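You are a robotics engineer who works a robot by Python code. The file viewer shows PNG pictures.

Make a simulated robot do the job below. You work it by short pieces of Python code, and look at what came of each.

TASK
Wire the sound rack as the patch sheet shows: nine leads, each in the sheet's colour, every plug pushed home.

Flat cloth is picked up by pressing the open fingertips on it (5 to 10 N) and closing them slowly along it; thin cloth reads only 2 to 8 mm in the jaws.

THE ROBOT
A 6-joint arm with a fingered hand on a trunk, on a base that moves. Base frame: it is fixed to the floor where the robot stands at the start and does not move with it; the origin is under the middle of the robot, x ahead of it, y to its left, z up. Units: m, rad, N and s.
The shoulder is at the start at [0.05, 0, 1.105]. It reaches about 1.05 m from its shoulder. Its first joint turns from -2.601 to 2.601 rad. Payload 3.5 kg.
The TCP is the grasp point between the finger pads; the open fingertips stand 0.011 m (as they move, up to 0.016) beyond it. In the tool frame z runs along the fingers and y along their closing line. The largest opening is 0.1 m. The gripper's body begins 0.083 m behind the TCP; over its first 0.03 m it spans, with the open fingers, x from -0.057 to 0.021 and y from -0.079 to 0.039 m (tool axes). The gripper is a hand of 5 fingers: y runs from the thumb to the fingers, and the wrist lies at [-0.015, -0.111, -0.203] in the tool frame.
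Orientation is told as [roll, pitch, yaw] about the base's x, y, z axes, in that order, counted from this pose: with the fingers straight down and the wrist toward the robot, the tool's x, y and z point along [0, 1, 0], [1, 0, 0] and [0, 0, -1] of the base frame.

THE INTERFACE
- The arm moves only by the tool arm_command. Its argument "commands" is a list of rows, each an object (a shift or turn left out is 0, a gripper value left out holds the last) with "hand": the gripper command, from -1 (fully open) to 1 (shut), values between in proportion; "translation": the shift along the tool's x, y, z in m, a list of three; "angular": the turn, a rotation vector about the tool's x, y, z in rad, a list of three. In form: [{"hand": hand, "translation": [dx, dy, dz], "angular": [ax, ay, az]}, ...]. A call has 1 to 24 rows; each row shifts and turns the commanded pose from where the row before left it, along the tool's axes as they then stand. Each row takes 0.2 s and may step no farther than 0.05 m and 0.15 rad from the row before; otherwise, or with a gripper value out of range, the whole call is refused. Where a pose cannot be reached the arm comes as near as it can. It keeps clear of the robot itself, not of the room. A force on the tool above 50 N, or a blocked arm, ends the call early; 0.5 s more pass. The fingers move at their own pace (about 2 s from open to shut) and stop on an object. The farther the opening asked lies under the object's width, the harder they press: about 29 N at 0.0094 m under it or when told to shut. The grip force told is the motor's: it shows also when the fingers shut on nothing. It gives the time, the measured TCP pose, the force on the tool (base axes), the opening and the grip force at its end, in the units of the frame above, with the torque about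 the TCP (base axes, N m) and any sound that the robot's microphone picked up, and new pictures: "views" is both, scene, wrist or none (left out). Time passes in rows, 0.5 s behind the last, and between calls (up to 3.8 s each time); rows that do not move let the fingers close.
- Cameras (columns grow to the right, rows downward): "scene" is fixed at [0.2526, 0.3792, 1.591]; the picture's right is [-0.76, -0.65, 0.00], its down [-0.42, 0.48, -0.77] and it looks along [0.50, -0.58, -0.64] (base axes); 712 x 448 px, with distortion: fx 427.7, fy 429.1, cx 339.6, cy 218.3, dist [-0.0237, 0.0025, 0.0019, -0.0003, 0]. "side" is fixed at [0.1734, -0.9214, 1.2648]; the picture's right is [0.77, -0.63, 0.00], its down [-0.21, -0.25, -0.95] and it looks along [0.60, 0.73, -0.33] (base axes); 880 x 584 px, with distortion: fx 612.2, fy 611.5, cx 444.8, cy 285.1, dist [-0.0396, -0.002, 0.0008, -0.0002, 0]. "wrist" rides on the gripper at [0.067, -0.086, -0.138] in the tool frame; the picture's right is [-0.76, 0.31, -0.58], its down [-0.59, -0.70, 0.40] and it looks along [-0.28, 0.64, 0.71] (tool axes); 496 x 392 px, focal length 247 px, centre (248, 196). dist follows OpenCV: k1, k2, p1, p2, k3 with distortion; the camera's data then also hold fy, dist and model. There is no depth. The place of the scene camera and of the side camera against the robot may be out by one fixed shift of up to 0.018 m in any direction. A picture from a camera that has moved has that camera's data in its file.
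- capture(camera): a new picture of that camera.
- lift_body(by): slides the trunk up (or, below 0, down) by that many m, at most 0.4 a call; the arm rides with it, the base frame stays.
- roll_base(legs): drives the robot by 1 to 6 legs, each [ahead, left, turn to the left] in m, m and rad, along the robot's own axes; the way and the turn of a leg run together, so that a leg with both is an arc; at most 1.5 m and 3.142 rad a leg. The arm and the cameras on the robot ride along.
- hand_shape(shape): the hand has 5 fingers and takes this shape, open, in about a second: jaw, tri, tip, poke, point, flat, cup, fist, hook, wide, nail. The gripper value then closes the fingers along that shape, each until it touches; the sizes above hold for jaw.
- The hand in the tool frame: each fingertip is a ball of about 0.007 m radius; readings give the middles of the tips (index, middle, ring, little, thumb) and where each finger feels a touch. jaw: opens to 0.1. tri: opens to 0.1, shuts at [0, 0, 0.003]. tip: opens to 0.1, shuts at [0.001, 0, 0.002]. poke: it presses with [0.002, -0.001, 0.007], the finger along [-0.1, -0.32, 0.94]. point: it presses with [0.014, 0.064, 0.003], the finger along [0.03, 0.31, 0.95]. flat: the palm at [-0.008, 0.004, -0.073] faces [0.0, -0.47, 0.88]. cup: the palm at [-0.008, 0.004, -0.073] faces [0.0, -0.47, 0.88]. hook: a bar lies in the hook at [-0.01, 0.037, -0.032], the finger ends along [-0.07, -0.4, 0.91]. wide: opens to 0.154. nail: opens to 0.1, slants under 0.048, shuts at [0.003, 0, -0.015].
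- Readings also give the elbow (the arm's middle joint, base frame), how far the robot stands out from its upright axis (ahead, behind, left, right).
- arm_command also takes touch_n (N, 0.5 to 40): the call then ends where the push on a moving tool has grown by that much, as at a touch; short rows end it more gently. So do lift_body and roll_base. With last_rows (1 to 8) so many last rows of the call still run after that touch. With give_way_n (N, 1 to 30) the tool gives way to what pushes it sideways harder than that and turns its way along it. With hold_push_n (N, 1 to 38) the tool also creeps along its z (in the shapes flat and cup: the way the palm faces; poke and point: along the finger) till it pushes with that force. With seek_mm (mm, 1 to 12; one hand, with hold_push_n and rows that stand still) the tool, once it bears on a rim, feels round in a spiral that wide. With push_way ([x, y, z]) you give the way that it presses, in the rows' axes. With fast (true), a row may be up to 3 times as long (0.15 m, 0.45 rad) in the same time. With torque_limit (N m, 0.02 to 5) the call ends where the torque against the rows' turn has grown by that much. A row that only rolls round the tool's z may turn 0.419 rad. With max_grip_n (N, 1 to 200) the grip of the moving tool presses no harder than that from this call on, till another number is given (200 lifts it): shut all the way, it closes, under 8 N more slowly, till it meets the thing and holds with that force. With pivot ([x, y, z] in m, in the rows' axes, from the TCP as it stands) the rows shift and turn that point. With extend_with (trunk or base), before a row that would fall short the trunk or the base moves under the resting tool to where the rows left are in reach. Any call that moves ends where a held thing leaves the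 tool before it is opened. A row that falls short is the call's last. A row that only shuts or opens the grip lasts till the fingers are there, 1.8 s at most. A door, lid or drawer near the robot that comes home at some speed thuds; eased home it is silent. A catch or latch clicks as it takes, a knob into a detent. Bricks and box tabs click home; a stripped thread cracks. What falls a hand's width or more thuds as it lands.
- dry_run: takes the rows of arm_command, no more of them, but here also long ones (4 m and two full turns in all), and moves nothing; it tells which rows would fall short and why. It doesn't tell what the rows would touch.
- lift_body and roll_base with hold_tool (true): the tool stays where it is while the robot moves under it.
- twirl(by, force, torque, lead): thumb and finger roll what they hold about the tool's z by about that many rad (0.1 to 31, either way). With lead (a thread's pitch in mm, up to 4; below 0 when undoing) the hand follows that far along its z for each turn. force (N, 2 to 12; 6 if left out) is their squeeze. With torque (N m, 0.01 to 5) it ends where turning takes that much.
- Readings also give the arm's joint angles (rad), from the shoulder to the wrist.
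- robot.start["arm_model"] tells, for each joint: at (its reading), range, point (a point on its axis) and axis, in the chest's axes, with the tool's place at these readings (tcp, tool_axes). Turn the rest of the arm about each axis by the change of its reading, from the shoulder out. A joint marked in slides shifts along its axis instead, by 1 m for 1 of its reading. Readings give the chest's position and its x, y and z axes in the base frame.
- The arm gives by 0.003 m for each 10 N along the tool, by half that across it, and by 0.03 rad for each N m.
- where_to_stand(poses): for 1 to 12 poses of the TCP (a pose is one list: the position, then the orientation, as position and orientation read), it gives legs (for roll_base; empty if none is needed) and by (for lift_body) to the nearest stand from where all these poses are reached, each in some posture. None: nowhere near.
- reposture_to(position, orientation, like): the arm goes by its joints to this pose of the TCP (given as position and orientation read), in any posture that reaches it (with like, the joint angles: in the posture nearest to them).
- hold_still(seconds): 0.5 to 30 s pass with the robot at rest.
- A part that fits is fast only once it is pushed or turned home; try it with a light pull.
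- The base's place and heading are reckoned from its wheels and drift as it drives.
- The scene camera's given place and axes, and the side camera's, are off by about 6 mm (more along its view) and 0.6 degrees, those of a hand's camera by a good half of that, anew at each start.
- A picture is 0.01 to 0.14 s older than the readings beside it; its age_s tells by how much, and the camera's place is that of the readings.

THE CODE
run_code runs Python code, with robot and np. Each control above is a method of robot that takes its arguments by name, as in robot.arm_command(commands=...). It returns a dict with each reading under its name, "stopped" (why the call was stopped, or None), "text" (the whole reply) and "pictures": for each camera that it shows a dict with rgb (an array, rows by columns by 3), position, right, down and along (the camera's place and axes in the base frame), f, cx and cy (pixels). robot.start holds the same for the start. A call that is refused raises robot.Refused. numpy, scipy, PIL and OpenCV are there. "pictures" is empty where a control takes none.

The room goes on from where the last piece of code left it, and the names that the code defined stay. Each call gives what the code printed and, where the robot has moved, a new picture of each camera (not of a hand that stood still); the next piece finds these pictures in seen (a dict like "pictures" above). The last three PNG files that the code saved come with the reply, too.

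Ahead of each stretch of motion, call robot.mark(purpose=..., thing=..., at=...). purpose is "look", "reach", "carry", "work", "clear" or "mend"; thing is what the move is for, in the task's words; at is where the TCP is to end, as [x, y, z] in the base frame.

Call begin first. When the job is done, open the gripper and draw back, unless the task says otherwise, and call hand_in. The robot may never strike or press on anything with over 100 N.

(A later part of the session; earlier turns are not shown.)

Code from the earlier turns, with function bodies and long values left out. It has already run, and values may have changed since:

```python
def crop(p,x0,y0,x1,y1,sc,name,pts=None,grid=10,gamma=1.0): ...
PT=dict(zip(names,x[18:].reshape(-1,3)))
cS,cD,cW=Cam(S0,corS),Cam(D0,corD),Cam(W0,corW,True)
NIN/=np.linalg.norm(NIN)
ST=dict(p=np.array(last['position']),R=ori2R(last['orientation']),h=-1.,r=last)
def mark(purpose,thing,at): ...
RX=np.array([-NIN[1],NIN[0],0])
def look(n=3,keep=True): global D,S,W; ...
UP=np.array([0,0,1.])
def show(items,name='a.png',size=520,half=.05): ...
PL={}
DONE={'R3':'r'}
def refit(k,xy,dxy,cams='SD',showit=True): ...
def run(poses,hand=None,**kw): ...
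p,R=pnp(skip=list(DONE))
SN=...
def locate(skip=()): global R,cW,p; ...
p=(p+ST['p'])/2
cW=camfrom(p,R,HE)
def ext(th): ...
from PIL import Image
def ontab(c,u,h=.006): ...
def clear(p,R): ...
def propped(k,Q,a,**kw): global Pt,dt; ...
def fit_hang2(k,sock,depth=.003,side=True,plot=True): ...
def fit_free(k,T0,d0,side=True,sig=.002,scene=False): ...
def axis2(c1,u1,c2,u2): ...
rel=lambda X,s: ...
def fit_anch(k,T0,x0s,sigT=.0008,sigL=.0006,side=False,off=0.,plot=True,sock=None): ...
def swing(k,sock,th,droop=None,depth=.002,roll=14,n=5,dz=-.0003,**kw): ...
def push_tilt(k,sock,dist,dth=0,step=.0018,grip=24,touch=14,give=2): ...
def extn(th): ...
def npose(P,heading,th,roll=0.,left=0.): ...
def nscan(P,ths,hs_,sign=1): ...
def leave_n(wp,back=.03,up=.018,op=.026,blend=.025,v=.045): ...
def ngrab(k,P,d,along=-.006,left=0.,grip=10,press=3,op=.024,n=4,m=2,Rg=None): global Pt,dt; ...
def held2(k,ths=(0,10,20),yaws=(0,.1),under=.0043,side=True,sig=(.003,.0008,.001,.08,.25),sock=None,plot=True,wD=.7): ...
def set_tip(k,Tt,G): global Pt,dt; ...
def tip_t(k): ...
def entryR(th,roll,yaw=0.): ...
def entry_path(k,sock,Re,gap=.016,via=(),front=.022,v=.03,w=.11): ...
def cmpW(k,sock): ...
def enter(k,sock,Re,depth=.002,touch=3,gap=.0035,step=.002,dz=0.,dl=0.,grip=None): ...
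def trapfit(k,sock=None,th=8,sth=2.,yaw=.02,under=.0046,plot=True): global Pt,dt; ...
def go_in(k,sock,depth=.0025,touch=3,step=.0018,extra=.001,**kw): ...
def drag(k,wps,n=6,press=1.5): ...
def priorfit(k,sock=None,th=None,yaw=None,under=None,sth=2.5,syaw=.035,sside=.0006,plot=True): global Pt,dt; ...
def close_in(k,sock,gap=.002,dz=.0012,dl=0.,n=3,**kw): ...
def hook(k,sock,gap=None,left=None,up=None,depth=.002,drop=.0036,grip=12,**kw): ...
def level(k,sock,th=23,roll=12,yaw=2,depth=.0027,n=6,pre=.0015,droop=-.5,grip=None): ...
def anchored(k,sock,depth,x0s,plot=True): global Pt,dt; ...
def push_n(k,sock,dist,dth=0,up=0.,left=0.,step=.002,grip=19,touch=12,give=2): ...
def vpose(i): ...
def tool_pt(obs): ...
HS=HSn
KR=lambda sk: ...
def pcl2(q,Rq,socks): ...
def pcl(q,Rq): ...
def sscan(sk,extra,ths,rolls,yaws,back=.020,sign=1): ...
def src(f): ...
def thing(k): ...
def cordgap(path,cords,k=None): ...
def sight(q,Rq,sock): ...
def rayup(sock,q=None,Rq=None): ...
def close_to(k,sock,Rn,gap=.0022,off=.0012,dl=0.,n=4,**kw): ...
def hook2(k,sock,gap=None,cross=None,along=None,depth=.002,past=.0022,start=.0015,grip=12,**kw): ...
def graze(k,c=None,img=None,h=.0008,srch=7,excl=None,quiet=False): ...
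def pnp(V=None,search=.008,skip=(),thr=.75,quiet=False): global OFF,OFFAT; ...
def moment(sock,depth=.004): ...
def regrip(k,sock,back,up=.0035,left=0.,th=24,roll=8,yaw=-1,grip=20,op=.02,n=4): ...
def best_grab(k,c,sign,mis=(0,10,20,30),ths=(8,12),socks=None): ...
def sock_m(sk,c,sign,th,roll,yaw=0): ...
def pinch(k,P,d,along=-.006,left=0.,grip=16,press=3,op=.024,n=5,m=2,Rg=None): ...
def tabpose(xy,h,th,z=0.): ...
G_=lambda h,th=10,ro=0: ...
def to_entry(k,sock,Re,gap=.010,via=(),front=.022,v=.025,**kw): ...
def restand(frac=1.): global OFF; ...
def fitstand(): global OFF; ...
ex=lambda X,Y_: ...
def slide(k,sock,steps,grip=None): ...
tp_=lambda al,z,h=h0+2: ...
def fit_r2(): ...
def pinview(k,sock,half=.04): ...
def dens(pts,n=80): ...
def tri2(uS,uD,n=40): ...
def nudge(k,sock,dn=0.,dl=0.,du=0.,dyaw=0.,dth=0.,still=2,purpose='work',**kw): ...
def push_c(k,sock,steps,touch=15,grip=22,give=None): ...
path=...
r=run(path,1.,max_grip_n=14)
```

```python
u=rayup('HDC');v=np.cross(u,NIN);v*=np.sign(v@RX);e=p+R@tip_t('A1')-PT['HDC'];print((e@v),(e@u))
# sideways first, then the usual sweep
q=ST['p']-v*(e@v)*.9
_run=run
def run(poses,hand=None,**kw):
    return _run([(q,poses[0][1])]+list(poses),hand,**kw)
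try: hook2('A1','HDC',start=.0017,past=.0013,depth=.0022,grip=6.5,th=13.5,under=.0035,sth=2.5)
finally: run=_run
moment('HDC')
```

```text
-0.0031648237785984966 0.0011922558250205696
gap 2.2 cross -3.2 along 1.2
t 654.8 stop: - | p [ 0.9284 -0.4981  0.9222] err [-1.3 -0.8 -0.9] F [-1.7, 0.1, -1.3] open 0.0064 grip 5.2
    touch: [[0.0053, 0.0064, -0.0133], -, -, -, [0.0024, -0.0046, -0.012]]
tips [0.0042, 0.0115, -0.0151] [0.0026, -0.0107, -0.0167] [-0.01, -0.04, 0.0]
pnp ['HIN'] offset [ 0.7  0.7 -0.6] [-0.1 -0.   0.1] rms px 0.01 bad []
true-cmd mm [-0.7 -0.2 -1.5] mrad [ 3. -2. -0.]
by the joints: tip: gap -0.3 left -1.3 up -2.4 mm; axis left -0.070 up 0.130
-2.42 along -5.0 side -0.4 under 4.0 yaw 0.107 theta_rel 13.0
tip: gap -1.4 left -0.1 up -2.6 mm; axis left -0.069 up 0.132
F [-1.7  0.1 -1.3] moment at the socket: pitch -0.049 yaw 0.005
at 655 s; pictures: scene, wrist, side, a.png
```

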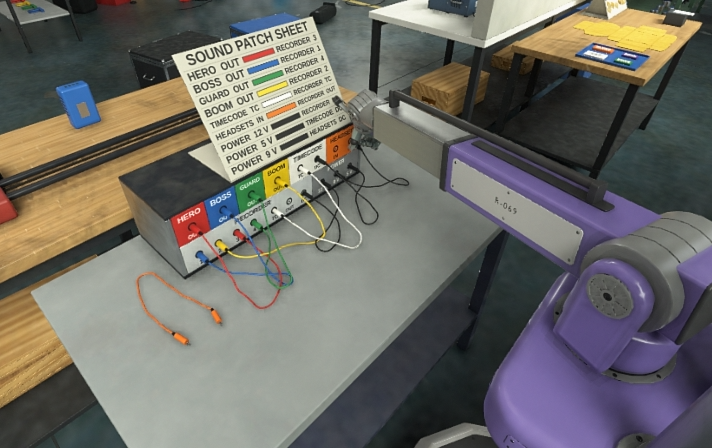

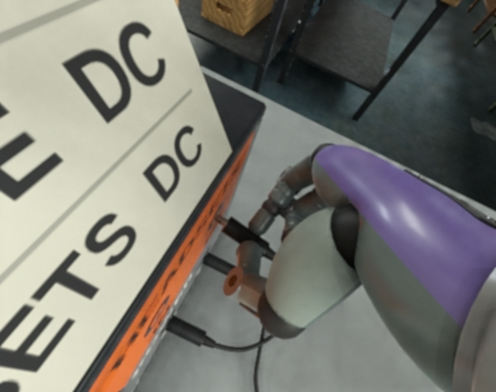

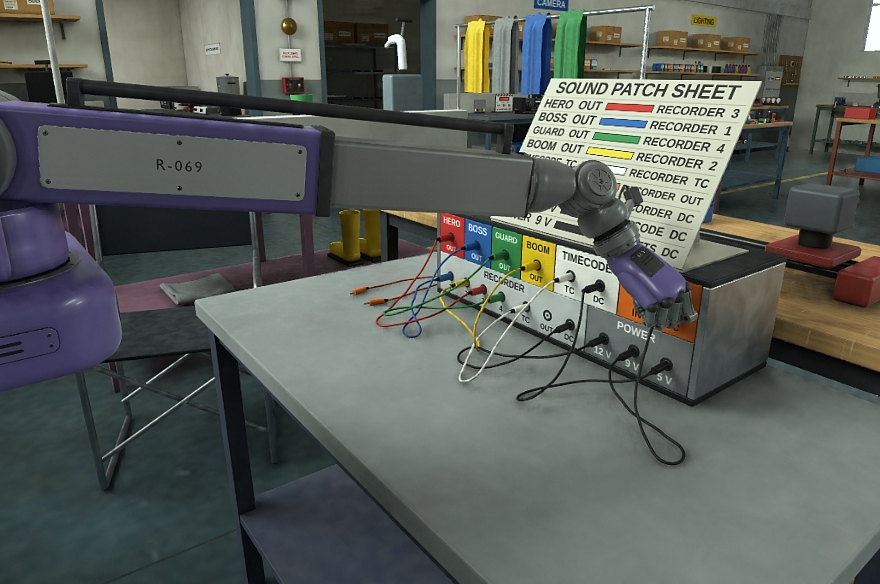

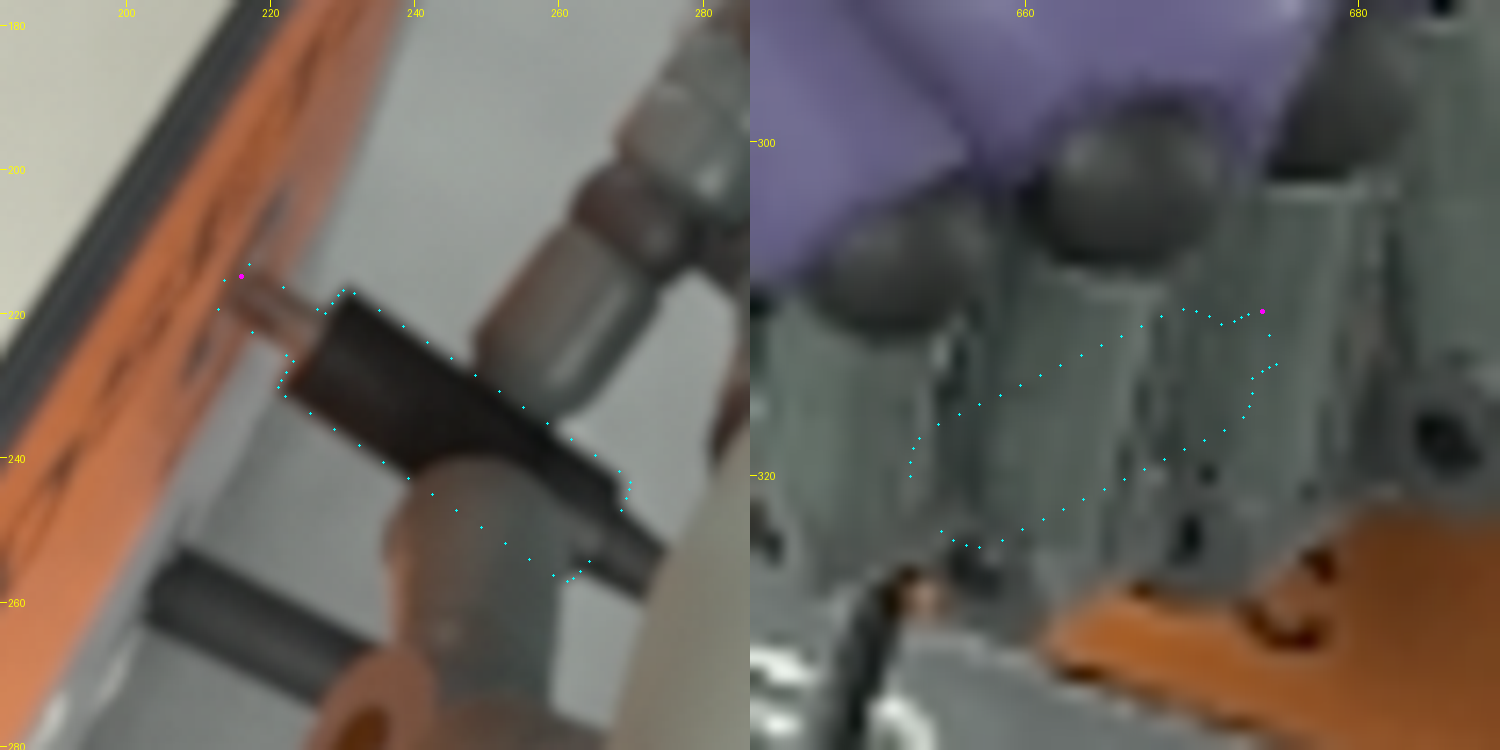

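```python
q=cW.proj(PT['HDC']);T=p+R@tip_t('A1')
ring=[cW.proj(PT['HDC']+(RX*np.cos(a)+UP*np.sin(a))*r_) for r_ in (.0027,.0095) for a in np.linspace(0,2*np.pi,8,endpoint=False)]
A_=crop(W,195,196,240,241,16,None,gamma=.7);B_=crop(W,195,196,240,241,16,None,pts=ring,gamma=.7)
Image.fromarray(np.hstack([np.array(A_),np.array(B_)])).save('a.png')
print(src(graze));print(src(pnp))
```

```text
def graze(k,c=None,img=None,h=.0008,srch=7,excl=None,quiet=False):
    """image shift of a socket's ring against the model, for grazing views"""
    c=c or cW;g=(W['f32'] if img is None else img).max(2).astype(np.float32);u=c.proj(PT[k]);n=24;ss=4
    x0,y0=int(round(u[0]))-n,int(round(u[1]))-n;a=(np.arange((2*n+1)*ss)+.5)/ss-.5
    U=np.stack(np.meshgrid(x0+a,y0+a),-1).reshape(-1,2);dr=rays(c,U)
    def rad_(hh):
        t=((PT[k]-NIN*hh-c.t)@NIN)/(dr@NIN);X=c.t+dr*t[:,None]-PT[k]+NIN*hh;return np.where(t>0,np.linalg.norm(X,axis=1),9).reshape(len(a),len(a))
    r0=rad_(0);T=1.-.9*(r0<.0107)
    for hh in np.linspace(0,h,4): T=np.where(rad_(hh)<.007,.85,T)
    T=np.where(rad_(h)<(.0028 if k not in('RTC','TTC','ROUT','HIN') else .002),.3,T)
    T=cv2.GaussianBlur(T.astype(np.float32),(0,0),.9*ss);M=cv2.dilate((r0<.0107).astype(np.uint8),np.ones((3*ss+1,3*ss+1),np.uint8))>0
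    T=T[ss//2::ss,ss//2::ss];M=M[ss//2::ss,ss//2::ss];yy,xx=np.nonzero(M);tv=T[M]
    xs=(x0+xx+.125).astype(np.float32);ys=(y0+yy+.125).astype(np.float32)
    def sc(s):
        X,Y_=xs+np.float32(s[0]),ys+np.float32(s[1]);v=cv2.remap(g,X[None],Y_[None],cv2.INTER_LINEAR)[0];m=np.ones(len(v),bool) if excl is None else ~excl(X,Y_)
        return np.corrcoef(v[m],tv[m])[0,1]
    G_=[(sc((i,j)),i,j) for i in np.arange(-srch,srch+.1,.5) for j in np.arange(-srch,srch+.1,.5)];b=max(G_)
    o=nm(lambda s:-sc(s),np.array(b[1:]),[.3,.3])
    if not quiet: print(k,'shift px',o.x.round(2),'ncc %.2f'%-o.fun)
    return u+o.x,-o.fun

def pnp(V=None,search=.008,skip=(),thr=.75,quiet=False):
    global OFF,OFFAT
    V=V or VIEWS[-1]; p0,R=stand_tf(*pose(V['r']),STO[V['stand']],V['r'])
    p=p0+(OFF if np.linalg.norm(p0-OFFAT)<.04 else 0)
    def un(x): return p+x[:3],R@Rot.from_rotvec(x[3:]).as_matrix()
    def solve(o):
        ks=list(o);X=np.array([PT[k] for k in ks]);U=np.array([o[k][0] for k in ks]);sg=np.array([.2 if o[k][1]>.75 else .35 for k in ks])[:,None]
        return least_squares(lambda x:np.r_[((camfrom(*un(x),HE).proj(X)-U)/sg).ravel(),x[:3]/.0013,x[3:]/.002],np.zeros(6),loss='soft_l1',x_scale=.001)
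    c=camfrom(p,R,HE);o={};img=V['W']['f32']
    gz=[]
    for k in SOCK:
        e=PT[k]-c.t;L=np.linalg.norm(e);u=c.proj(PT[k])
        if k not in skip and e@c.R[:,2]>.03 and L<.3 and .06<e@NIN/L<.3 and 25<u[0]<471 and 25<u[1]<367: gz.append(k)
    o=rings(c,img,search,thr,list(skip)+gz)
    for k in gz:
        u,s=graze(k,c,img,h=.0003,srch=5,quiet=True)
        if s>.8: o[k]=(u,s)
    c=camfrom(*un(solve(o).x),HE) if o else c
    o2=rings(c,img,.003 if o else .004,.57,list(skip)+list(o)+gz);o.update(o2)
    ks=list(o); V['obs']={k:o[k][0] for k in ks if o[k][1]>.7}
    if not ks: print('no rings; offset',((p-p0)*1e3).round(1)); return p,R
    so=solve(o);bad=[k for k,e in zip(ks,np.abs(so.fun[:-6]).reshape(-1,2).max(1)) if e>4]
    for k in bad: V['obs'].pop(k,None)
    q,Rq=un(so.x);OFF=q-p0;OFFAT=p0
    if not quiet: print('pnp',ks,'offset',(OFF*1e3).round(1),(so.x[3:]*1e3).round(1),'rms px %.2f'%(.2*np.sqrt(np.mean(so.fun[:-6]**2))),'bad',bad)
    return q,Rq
at 655 s; pictures: a.png
```

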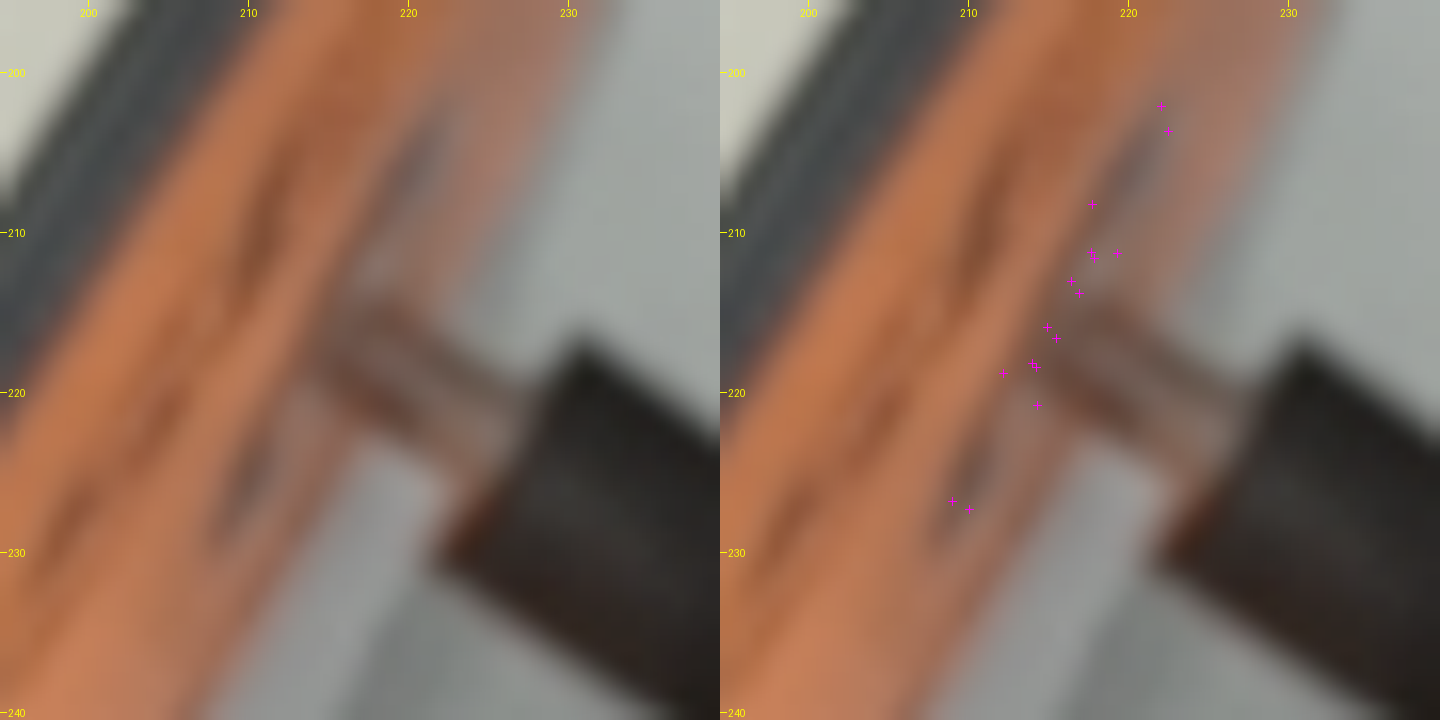

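```python
slide('A1','HDC',[(.5,.5,0),(1.1,1.2,0)])
print(graze('HDC',excl=lambda X,Y:np.abs((X-216)*.57-(Y-217)*.82)<5.5,h=.0003,srch=4))
q=cW.proj(PT['HDC']);crop(W,195,196,240,241,16,'b.png',gamma=.7,pts=[q,cW.proj(p+R@tip_t('A1'))]);
```

```text
t 655.8 stop: - | p [ 0.9314 -0.4977  0.9237] err [ 0.5 -1.  -0.5] F [-2.1, -0.6, -0.6] open 0.0065 grip 6.3
    touch: [[0.0033, 0.0065, -0.0127], -, -, -, [0.0009, -0.0047, -0.0115]]
tips [0.0038, 0.0101, -0.0153] [0.0031, -0.0113, -0.0149]
pnp ['HIN'] offset [-1.3  0.2 -0.7] [ 0.1  0.  -0.1] rms px 0.01 bad []
true-cmd mm [-0.9 -0.8 -1.2] mrad [ 3. -2.  0.]
moved in/along/across [ 0.9  1.2 -0.7]
-2.451 along -4.1 side 0.3 under 3.7 yaw 0.123 theta_rel 12.7
tip: gap -1.7 left -0.2 up -1.6 mm; axis left -0.085 up 0.133
F [-2.1 -0.6 -0.6] moment at the socket: pitch 0.008 yaw 0.008
HDC shift px [ 0.87 -0.8 ] ncc 0.69
(array([217.8035, 215.7291]), np.float64(0.6884913390638694))
at 656 s; pictures: scene, wrist, side, a.png, b.png
```

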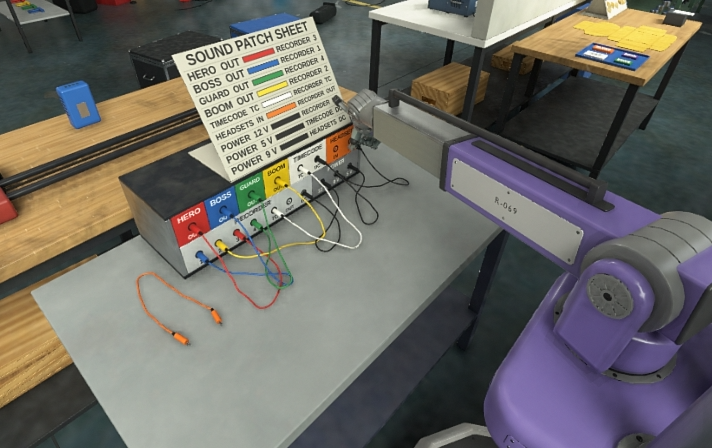

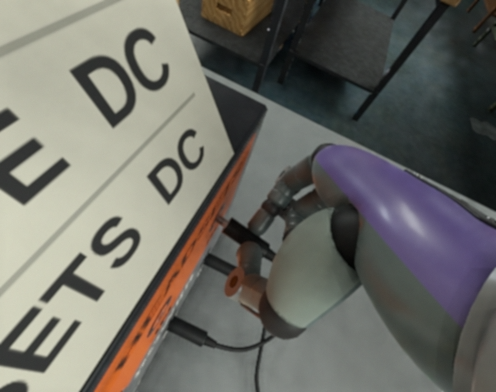

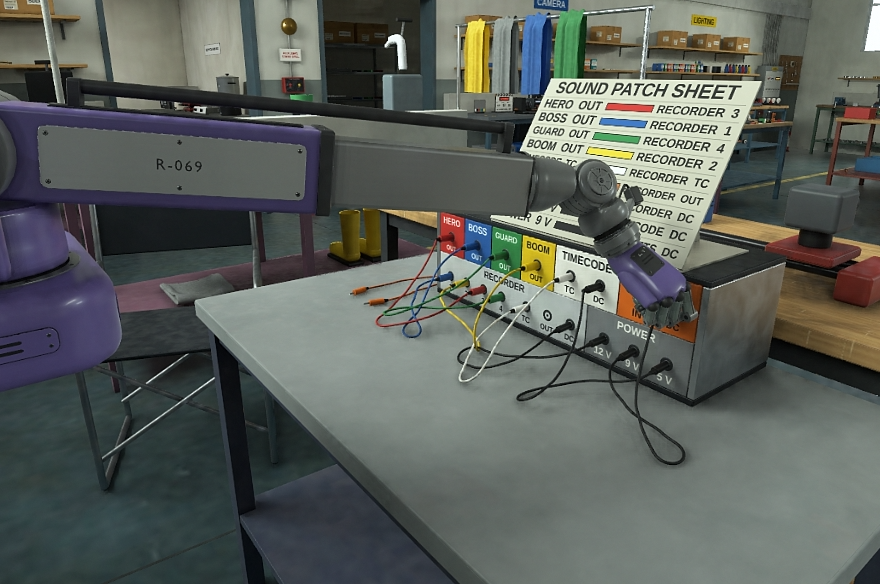

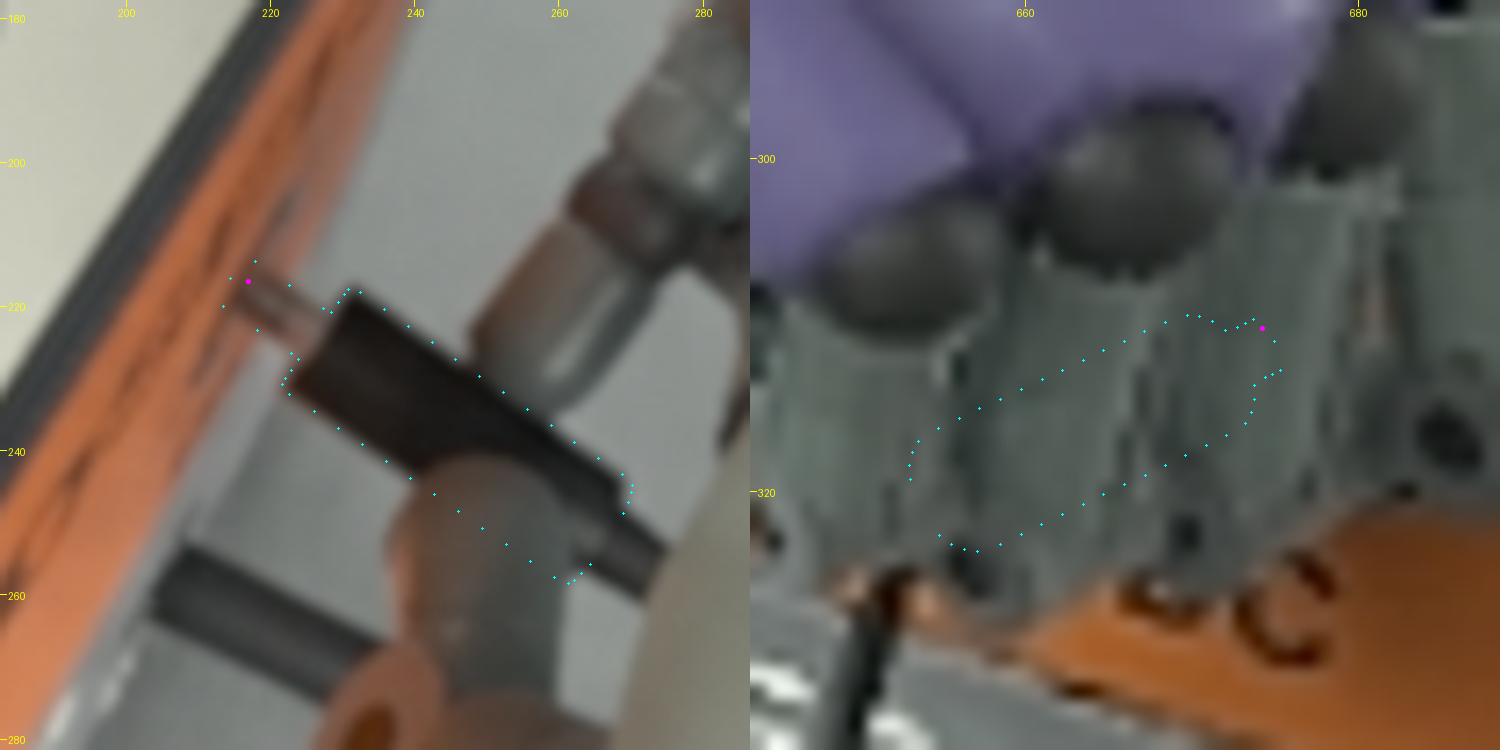

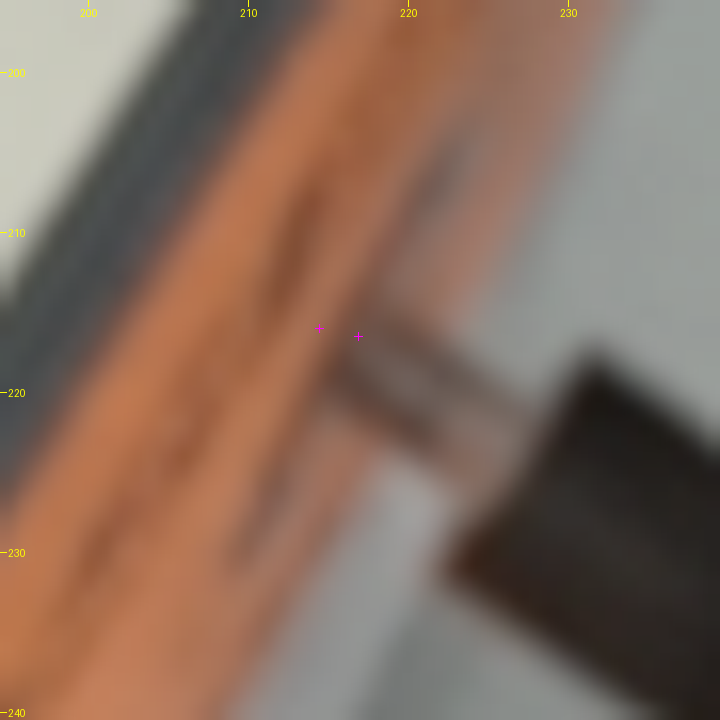

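```python
anchored('A1','HDC',.0015,[(-.08,.17)],plot=False)
level('A1','HDC',th=21,roll=7,yaw=3.5,depth=.0035,pre=.0005,grip=13,n=5)
moment('HDC')
```

```text
-2.472 [-0.0002  0.0002 -0.0002 -0.0628  0.2168]
droop 12.2; pinch along -3.6 above axis 4.5 mm; theta_rel 8.4 [ 0.0063  0.0004 -0.0102] [0.9853 0.0893 0.1459]
tip: gap -1.3 left 0.2 up -0.2 mm; axis left -0.061 up 0.211
5 rows; margin 0.488 (joint 3, row 4) max step [0. 0. 0. 0. 0. 0. 0.] end [ 0.35  1.47  0.    0.23 -0.45 -1.    1.49] | table 0.135 (0, 7) rack 0.016 (4, 0)
gap to seated plugs 0.071, pin to rack 9.000
t 657.2 stop: - | p [ 0.9305 -0.4996  0.9296] err [-1.7 -0.8 -1.1] F [-3.0, -0.1, -1.1] open 0.0037 grip 13.1
    touch: [[0.0025, 0.0048, -0.0116], -, -, -, [0.0021, -0.0056, -0.0121]]
tips [0.0043, 0.0092, -0.0163] [0.0018, -0.0102, -0.0145] [-0.01, -0.03, 0.03]
pnp ['HIN'] offset [ 0.1  0.6 -0.7] [-0.  -0.   0.1] rms px 0.01 bad []
true-cmd mm [-1.6 -0.1 -1.7] mrad [-1.  1.  4.]
lens [ 15.8  70.  150.8]
-2.466 [-0.001   0.0002 -0.0001 -0.0206  0.0292]
-2.466 [-0.001   0.0002 -0.0001 -0.0207  0.0289]
-2.466 [-0.001   0.0002 -0.0001 -0.0186  0.0283]
droop 1.7; pinch along -4.6 above axis 5.3 mm; theta_rel 18.5 [ 0.0057  0.0002 -0.009 ] [0.9446 0.0808 0.3181]
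tip: gap -2.5 left 0.2 up -0.1 mm; axis left -0.021 up 0.029
F [-3.  -0.1 -1.1] moment at the socket: pitch -0.029 yaw 0.043
at 657 s; pictures: scene, wrist, side, a.png
```

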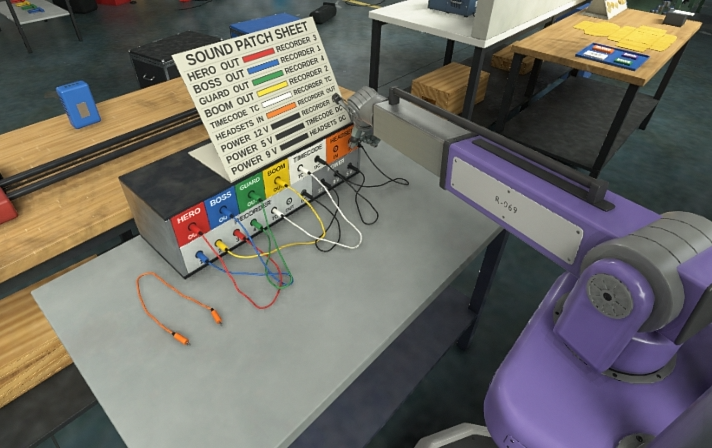

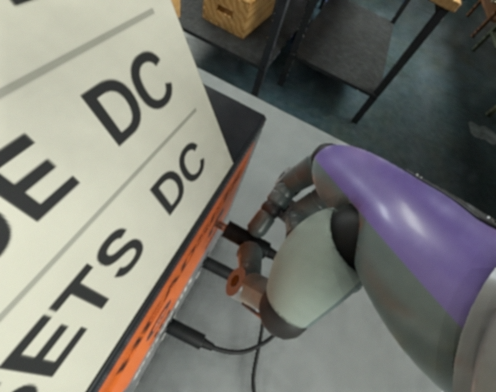

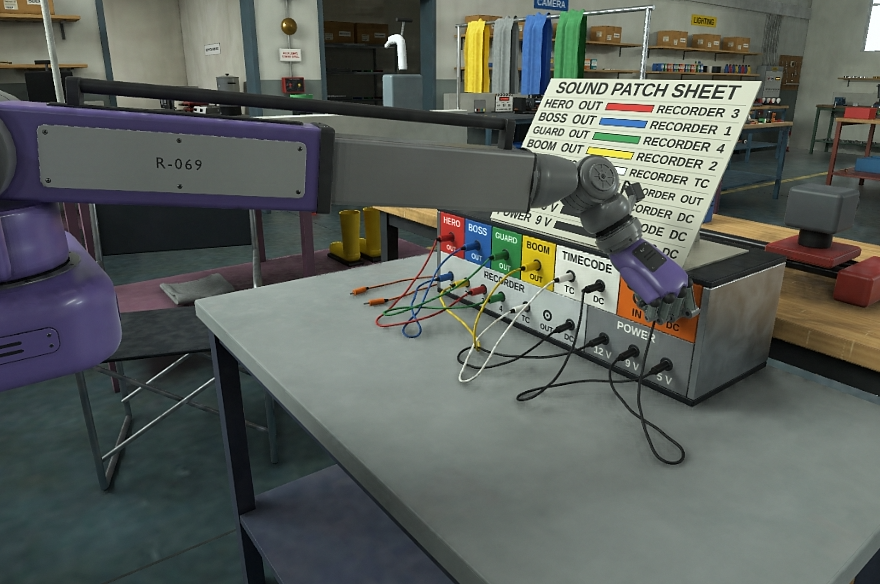

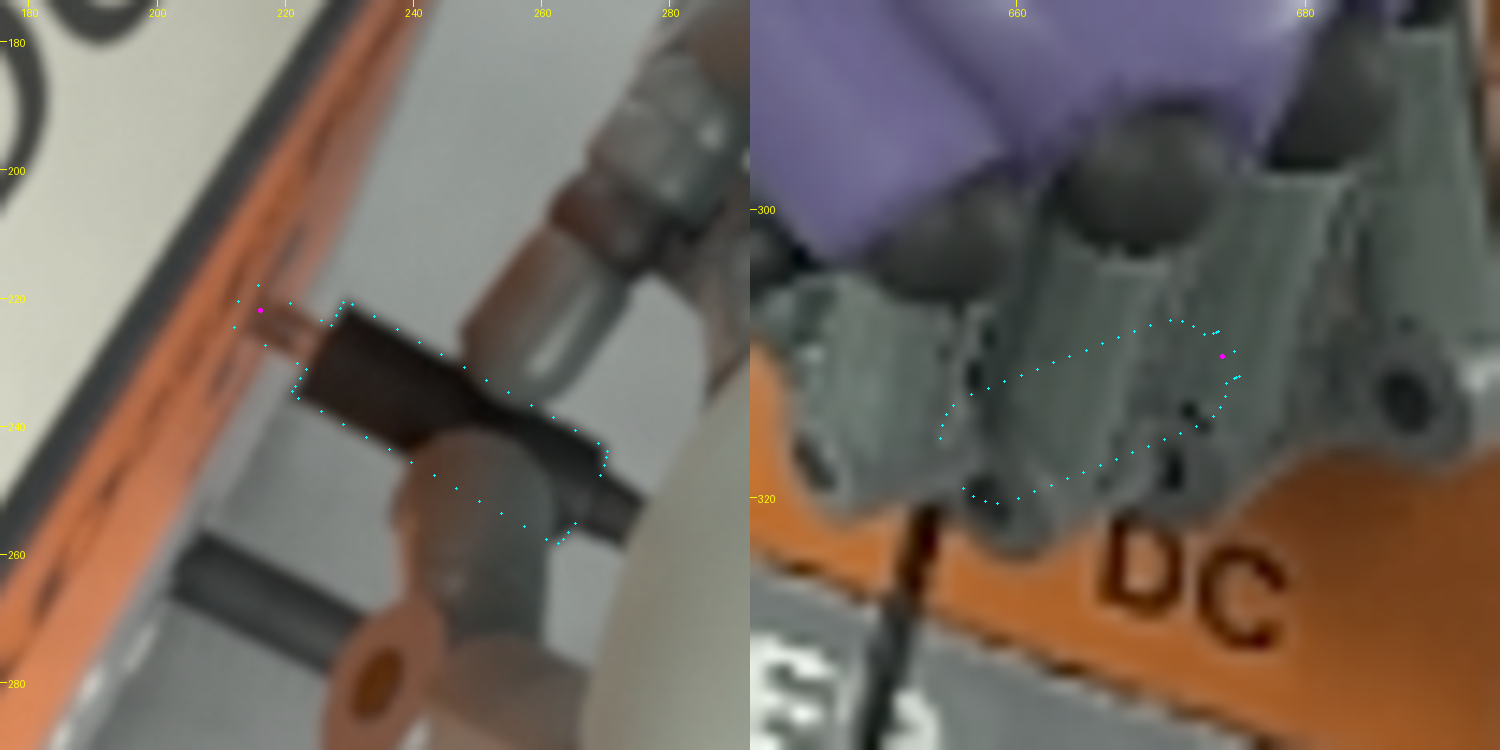

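```python
r=push_n('A1','HDC',.0145,dth=2,up=-.0004,touch=17,grip=21,give=2)
moment('HDC')
```

```text
1 rows; margin 0.447 (joint 3, row 0) max step [0.01 0.   0.   0.01 0.   0.03 0.03] end [ 0.35  1.46  0.    0.24 -0.45 -0.97  1.51] | table 0.140 (0, 7) rack 0.002 (0, 0)
t 659.3 stop: - | p [ 0.9415 -0.501   0.9295] err [-5.6 -1.5 -0.8] F [-15.5, 0.8, 0.7] open 0.003 grip 21.1
    touch: [[0.0013, 0.0059, -0.0104], -, -, -, [-0.0006, -0.006, -0.0097]]
    heard: snap
tips [0.0043, 0.0092, -0.0163] [-0.0003, -0.0118, -0.0149] [0.05, -0.16, -0.06]
no rings; offset [ 0.1  0.6 -0.7]
true-cmd mm [-5.5 -0.9 -1.5] mrad [ 6.  2. -7.]
fingertip back/left/up from the socket [ 15.6 -10.2   4.2]
fingertip back/left/up from the socket [20.6 10.8  3.7]
lens [  9.5  68.  151.3] theta 22.4
F [-15.5   0.8   0.7] moment at the socket: pitch 0.029 yaw -0.045
at 659 s; pictures: scene, wrist, side, a.png
```

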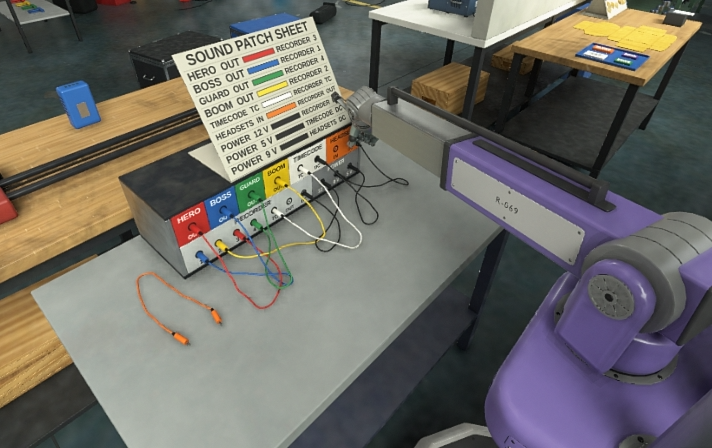

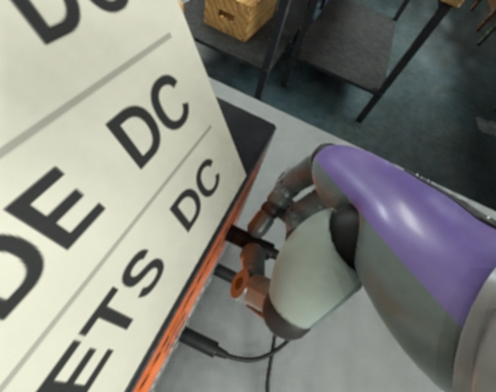

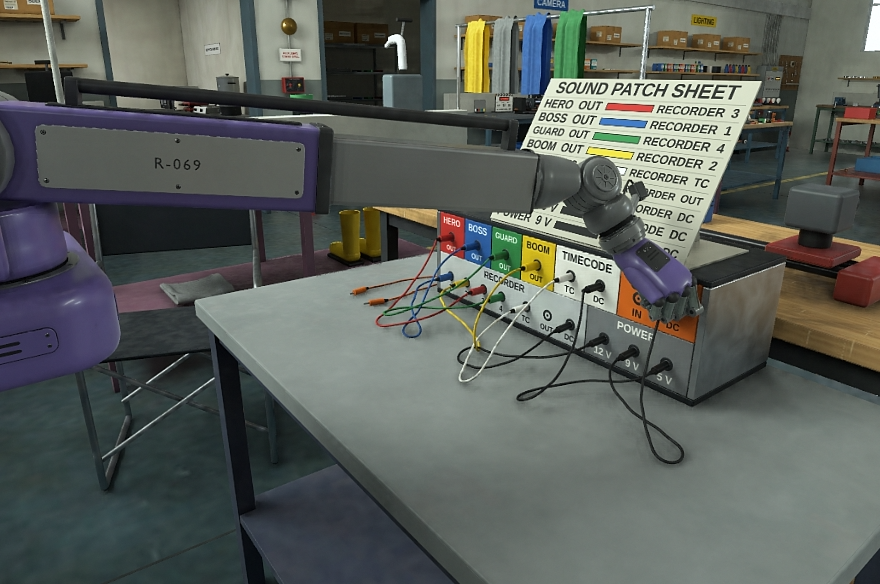

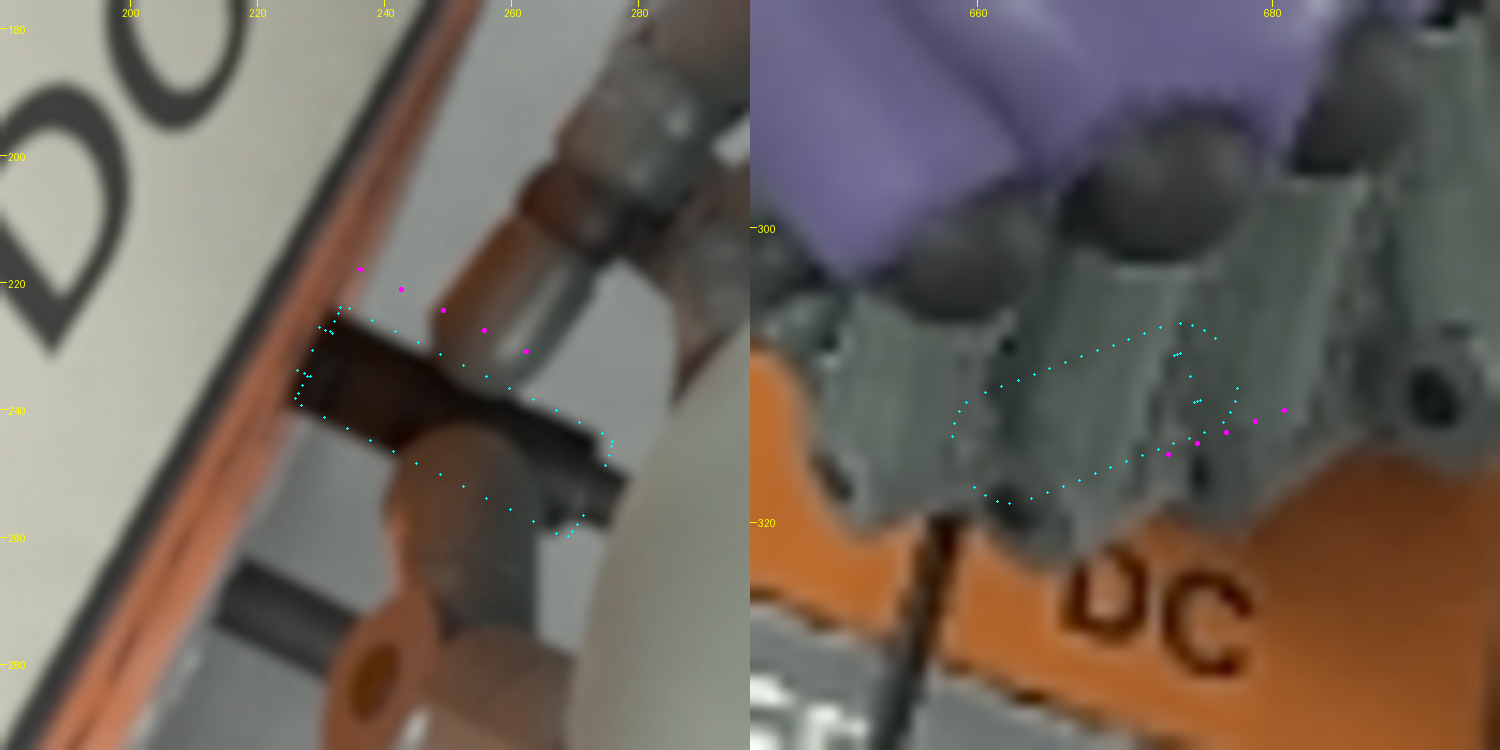

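```python
DONE['HDC']='A'
a=ontab(cS,(221,324));b=ontab(cS,(212,309))
it=refit('o1',(a+b)/2,a-b,'SD')+refit('o2',PL['o2'][0],PL['o2'][1],'SD');show(it,size=400)
for k in('o1','o2'): print(k,np.degrees(np.arctan2(PL[k][1][1],PL[k][1][0]))%360)
crop(S,240,155,375,300,7,'b.png',gamma=.8);crop(D,425,245,605,395,6.5,'c.png',gamma=.8)
print({s:rel(PT[s],'ROUT') for s in('RTC','RDC','BOOM','TTC','TDC','R4','GUARD')},PT['ROUT'])
```

```text
o1 [0.8312 0.1088 0.8067] [-0.9744  0.2249  0.    ]
o2 [0.8412 0.1935 0.8067] [-0.9829 -0.1843  0.    ]
o1 167.00467345306845
o2 190.62101995826217
{'RTC': array([ 0., 55.,  0.]), 'RDC': array([  0. , -54.9,   0. ]), 'BOOM': array([ 0. , 33. , 88.1]), 'TTC': array([  0. , -48.1,  88.1]), 'TDC': array([   0. , -111.9,   88.1]), 'R4': array([  0. , 125.1,   0. ]), 'GUARD': array([  0. , 118. ,  88.1])} [ 0.9667 -0.2503  0.852 ]
at 659 s; pictures: a.png, b.png, c.png
```

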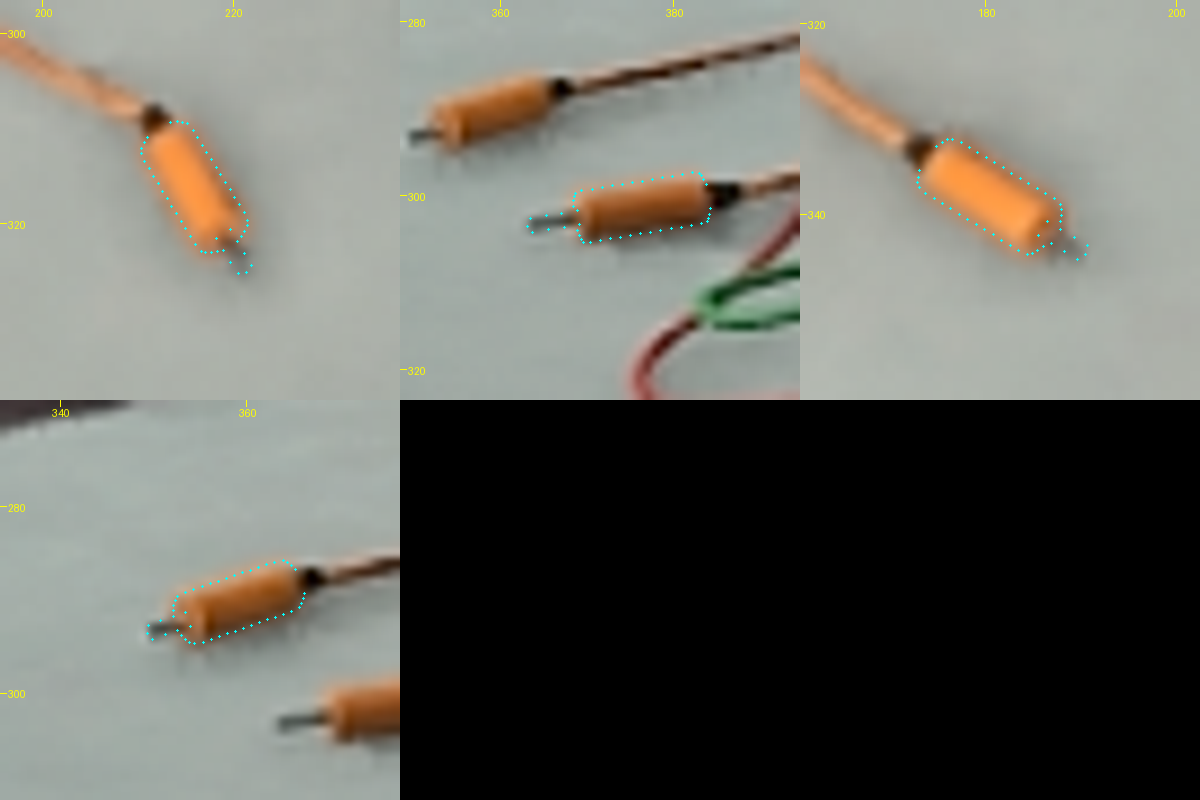

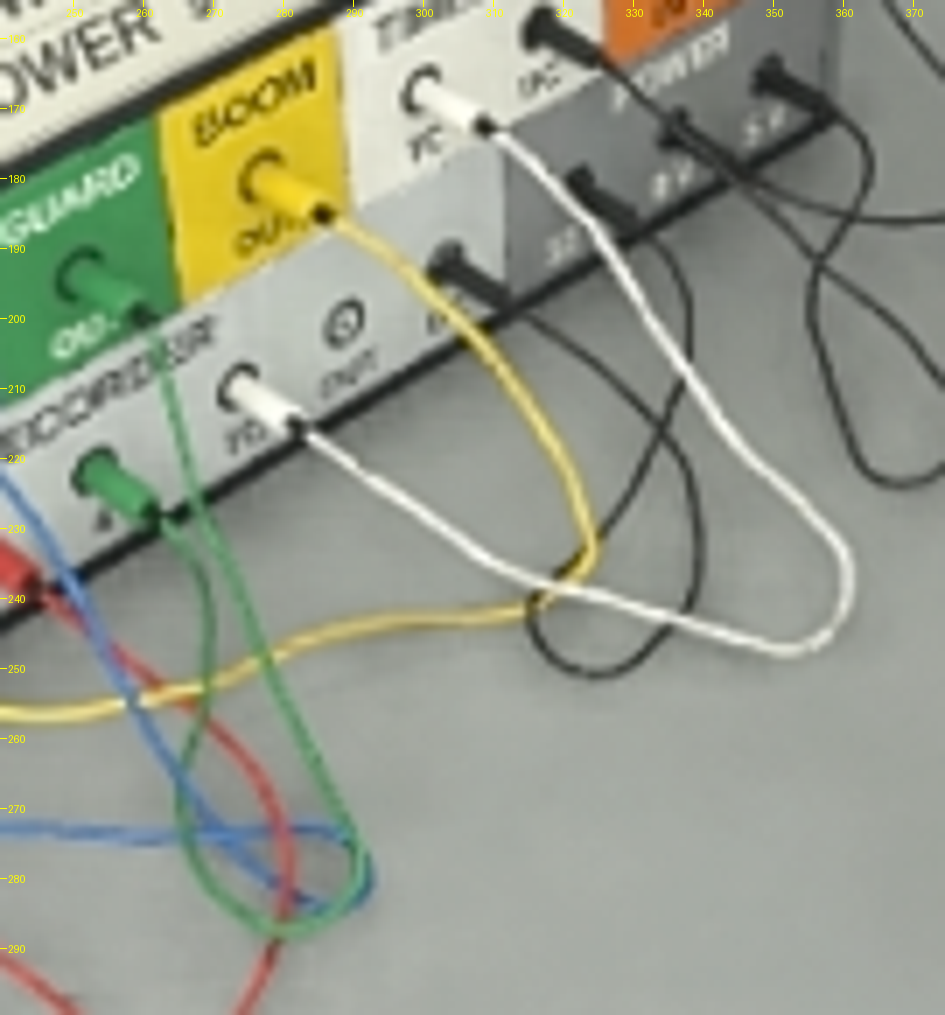

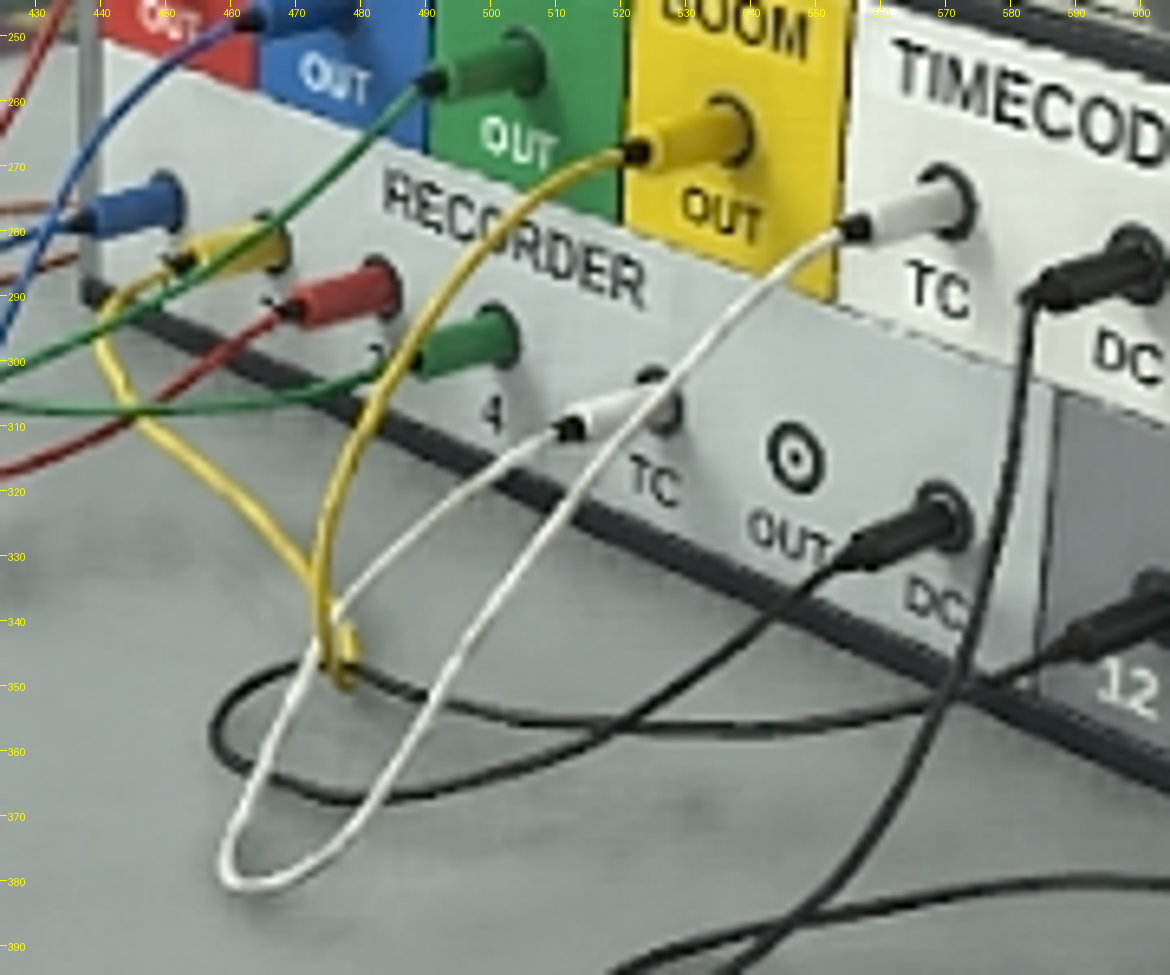

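```python
yel=tri2([(287,186),(297,193),(310,206),(319,220),(324,232),(322,237)],[(520,268),(511,271),(501,280),(490,295),(480,312),(474,328),(474,340),(477,350)],14)
wh1=tri2([(310,174),(318,181),(326,189),(334,203),(343,216),(355,227),(360,235)],[(554,280),(545,286),(530,302),(512,321),(497,342),(483,366),(474,376),(464,381)],14)
wh2=tri2([(283,216),(295,225),(308,234),(320,239),(340,244),(352,247)],[(510,311),(495,322),(477,338),(470,352),(463,368),(459,378)],10)
rdc=tri2([(314,199),(326,208),(336,218),(339,230),(338,241)],[(553,332),(535,344),(515,358),(498,365),(480,367),(465,364)],10)
for n_,a_ in(('yel',yel),('wh1',wh1),('wh2',wh2),('rdc',rdc)): print(n_);print(a_[::2].round(3))
CO2={'yel':dens(yel[:,:3]),'wh1':dens(wh1[:,:3]),'wh2':dens(wh2[:,:3]),'rdc':dens(rdc[:,:3])}
sscan('ROUT',[],(22,25,28,32),(-20,-10,0,10),(0,4),sign=-1)
print(HS[13:].round(3))
```

```text
yel
[[ 0.927 -0.215  0.941  0.   ]
 [ 0.898 -0.215  0.937  0.   ]
 [ 0.874 -0.217  0.925  0.   ]
 [ 0.853 -0.221  0.911  0.   ]
 [ 0.835 -0.221  0.893  0.   ]
 [ 0.82  -0.222  0.872  0.   ]
 [ 0.81  -0.225  0.844  0.   ]]
wh1
[[ 0.923 -0.296  0.939  0.   ]
 [ 0.891 -0.296  0.927  0.   ]
 [ 0.862 -0.297  0.911  0.   ]
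 [ 0.837 -0.292  0.891  0.   ]
 [ 0.812 -0.292  0.87   0.   ]
 [ 0.786 -0.295  0.851  0.   ]
 [ 0.761 -0.3    0.831  0.   ]]
wh2
[[ 0.929 -0.193  0.852  0.001]
 [ 0.883 -0.198  0.841  0.   ]
 [ 0.839 -0.206  0.829  0.   ]
 [ 0.801 -0.227  0.819  0.   ]
 [ 0.764 -0.251  0.809  0.   ]]
rdc
[[ 0.921 -0.305  0.849  0.001]
 [ 0.886 -0.306  0.842  0.   ]
 [ 0.853 -0.304  0.833  0.   ]
 [ 0.824 -0.294  0.82   0.   ]
 [ 0.799 -0.271  0.809  0.   ]]
ROUT with []
y  0 t 22  |r-20 m 0.42 rack -7 pl -5 BOOM/17 |r-10 m 0.48 rack -7 pl -1 BOOM/15 |r  0 m 0.52 rack -2 pl -7 BOOM/15 |r 10 m 0.55 rack  4 pl  1 BOOM/15
y  0 t 25  |r-20 m 0.46 rack  1 pl -1 BOOM/17 |r-10 m 0.51 rack  1 pl  2 BOOM/15 |r  0 m 0.56 rack  4 pl -4 BOOM/15 |r 10 m 0.59 rack 11 pl  2 RDC / 3
y  0 t 28  |r-20 m 0.49 rack  9 pl  2 GUARD/22 |r-10 m 0.55 rack  9 pl  4 RTC /12 |r  0 m 0.59 rack 11 pl  1 BOOM/15 |r 10 m 0.62 rack 15 pl  2 RDC / 3
y  0 t 32  |r-20 m 0.53 rack 16 pl  1 RTC /13 |r-10 m 0.59 rack 16 pl  4 RTC /12 |r  0 m 0.62 rack 16 pl  6 BOOM/15 |r 10 m 0.64 rack 16 pl  1 RDC / 3
y  4 t 22  |r-20 m 0.48 rack  3 pl -3 BOOM/17 |r-10 m 0.53 rack  2 pl -0 BOOM/15 |r  0 m 0.56 rack  3 pl -5 BOOM/15 |r 10 m 0.57 rack  8 pl  2 RDC / 3
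y  4 t 25  |r-20 m 0.52 rack 11 pl  1 BOOM/17 |r-10 m 0.56 rack 10 pl  3 BOOM/15 |r  0 m 0.60 rack 10 pl -1 BOOM/15 |r 10 m 0.61 rack 15 pl  2 RDC / 3
y  4 t 28  |r-20 m 0.55 rack 16 pl  3 RTC /13 |r-10 m 0.60 rack 16 pl  5 RTC /12 |r  0 m 0.63 rack 16 pl  3 BOOM/15 |r 10 m 0.65 rack 16 pl  1 RDC / 3
y  4 t 32  |r-20 m 0.55 rack 17 pl  3 RTC /13 |r-10 m 0.58 rack 17 pl  5 RTC /12 |r  0 m 0.61 rack 17 pl  7 RTC /12 |r 10 m 0.64 rack 17 pl  1 RDC / 3
[[-0.002 -0.043 -0.052  0.012]
 [ 0.003 -0.037 -0.072  0.017]
 [ 0.007 -0.029 -0.094  0.015]
 [ 0.071 -0.094 -0.147  0.014]
 [ 0.005  0.002 -0.098  0.017]
 [-0.04   0.    -0.1    0.018]
 [-0.015 -0.005 -0.105  0.025]
 [-0.015 -0.04  -0.122  0.028]
 [-0.015 -0.068 -0.14   0.033]
 [ 0.04  -0.083 -0.143  0.008]
 [-0.008 -0.014 -0.04   0.008]
 [-0.023 -0.018 -0.047  0.008]
 [-0.032 -0.017 -0.055  0.008]
 [-0.015 -0.111 -0.203  0.048]]
at 659 s; pictures: none, as the robot has not moved
```

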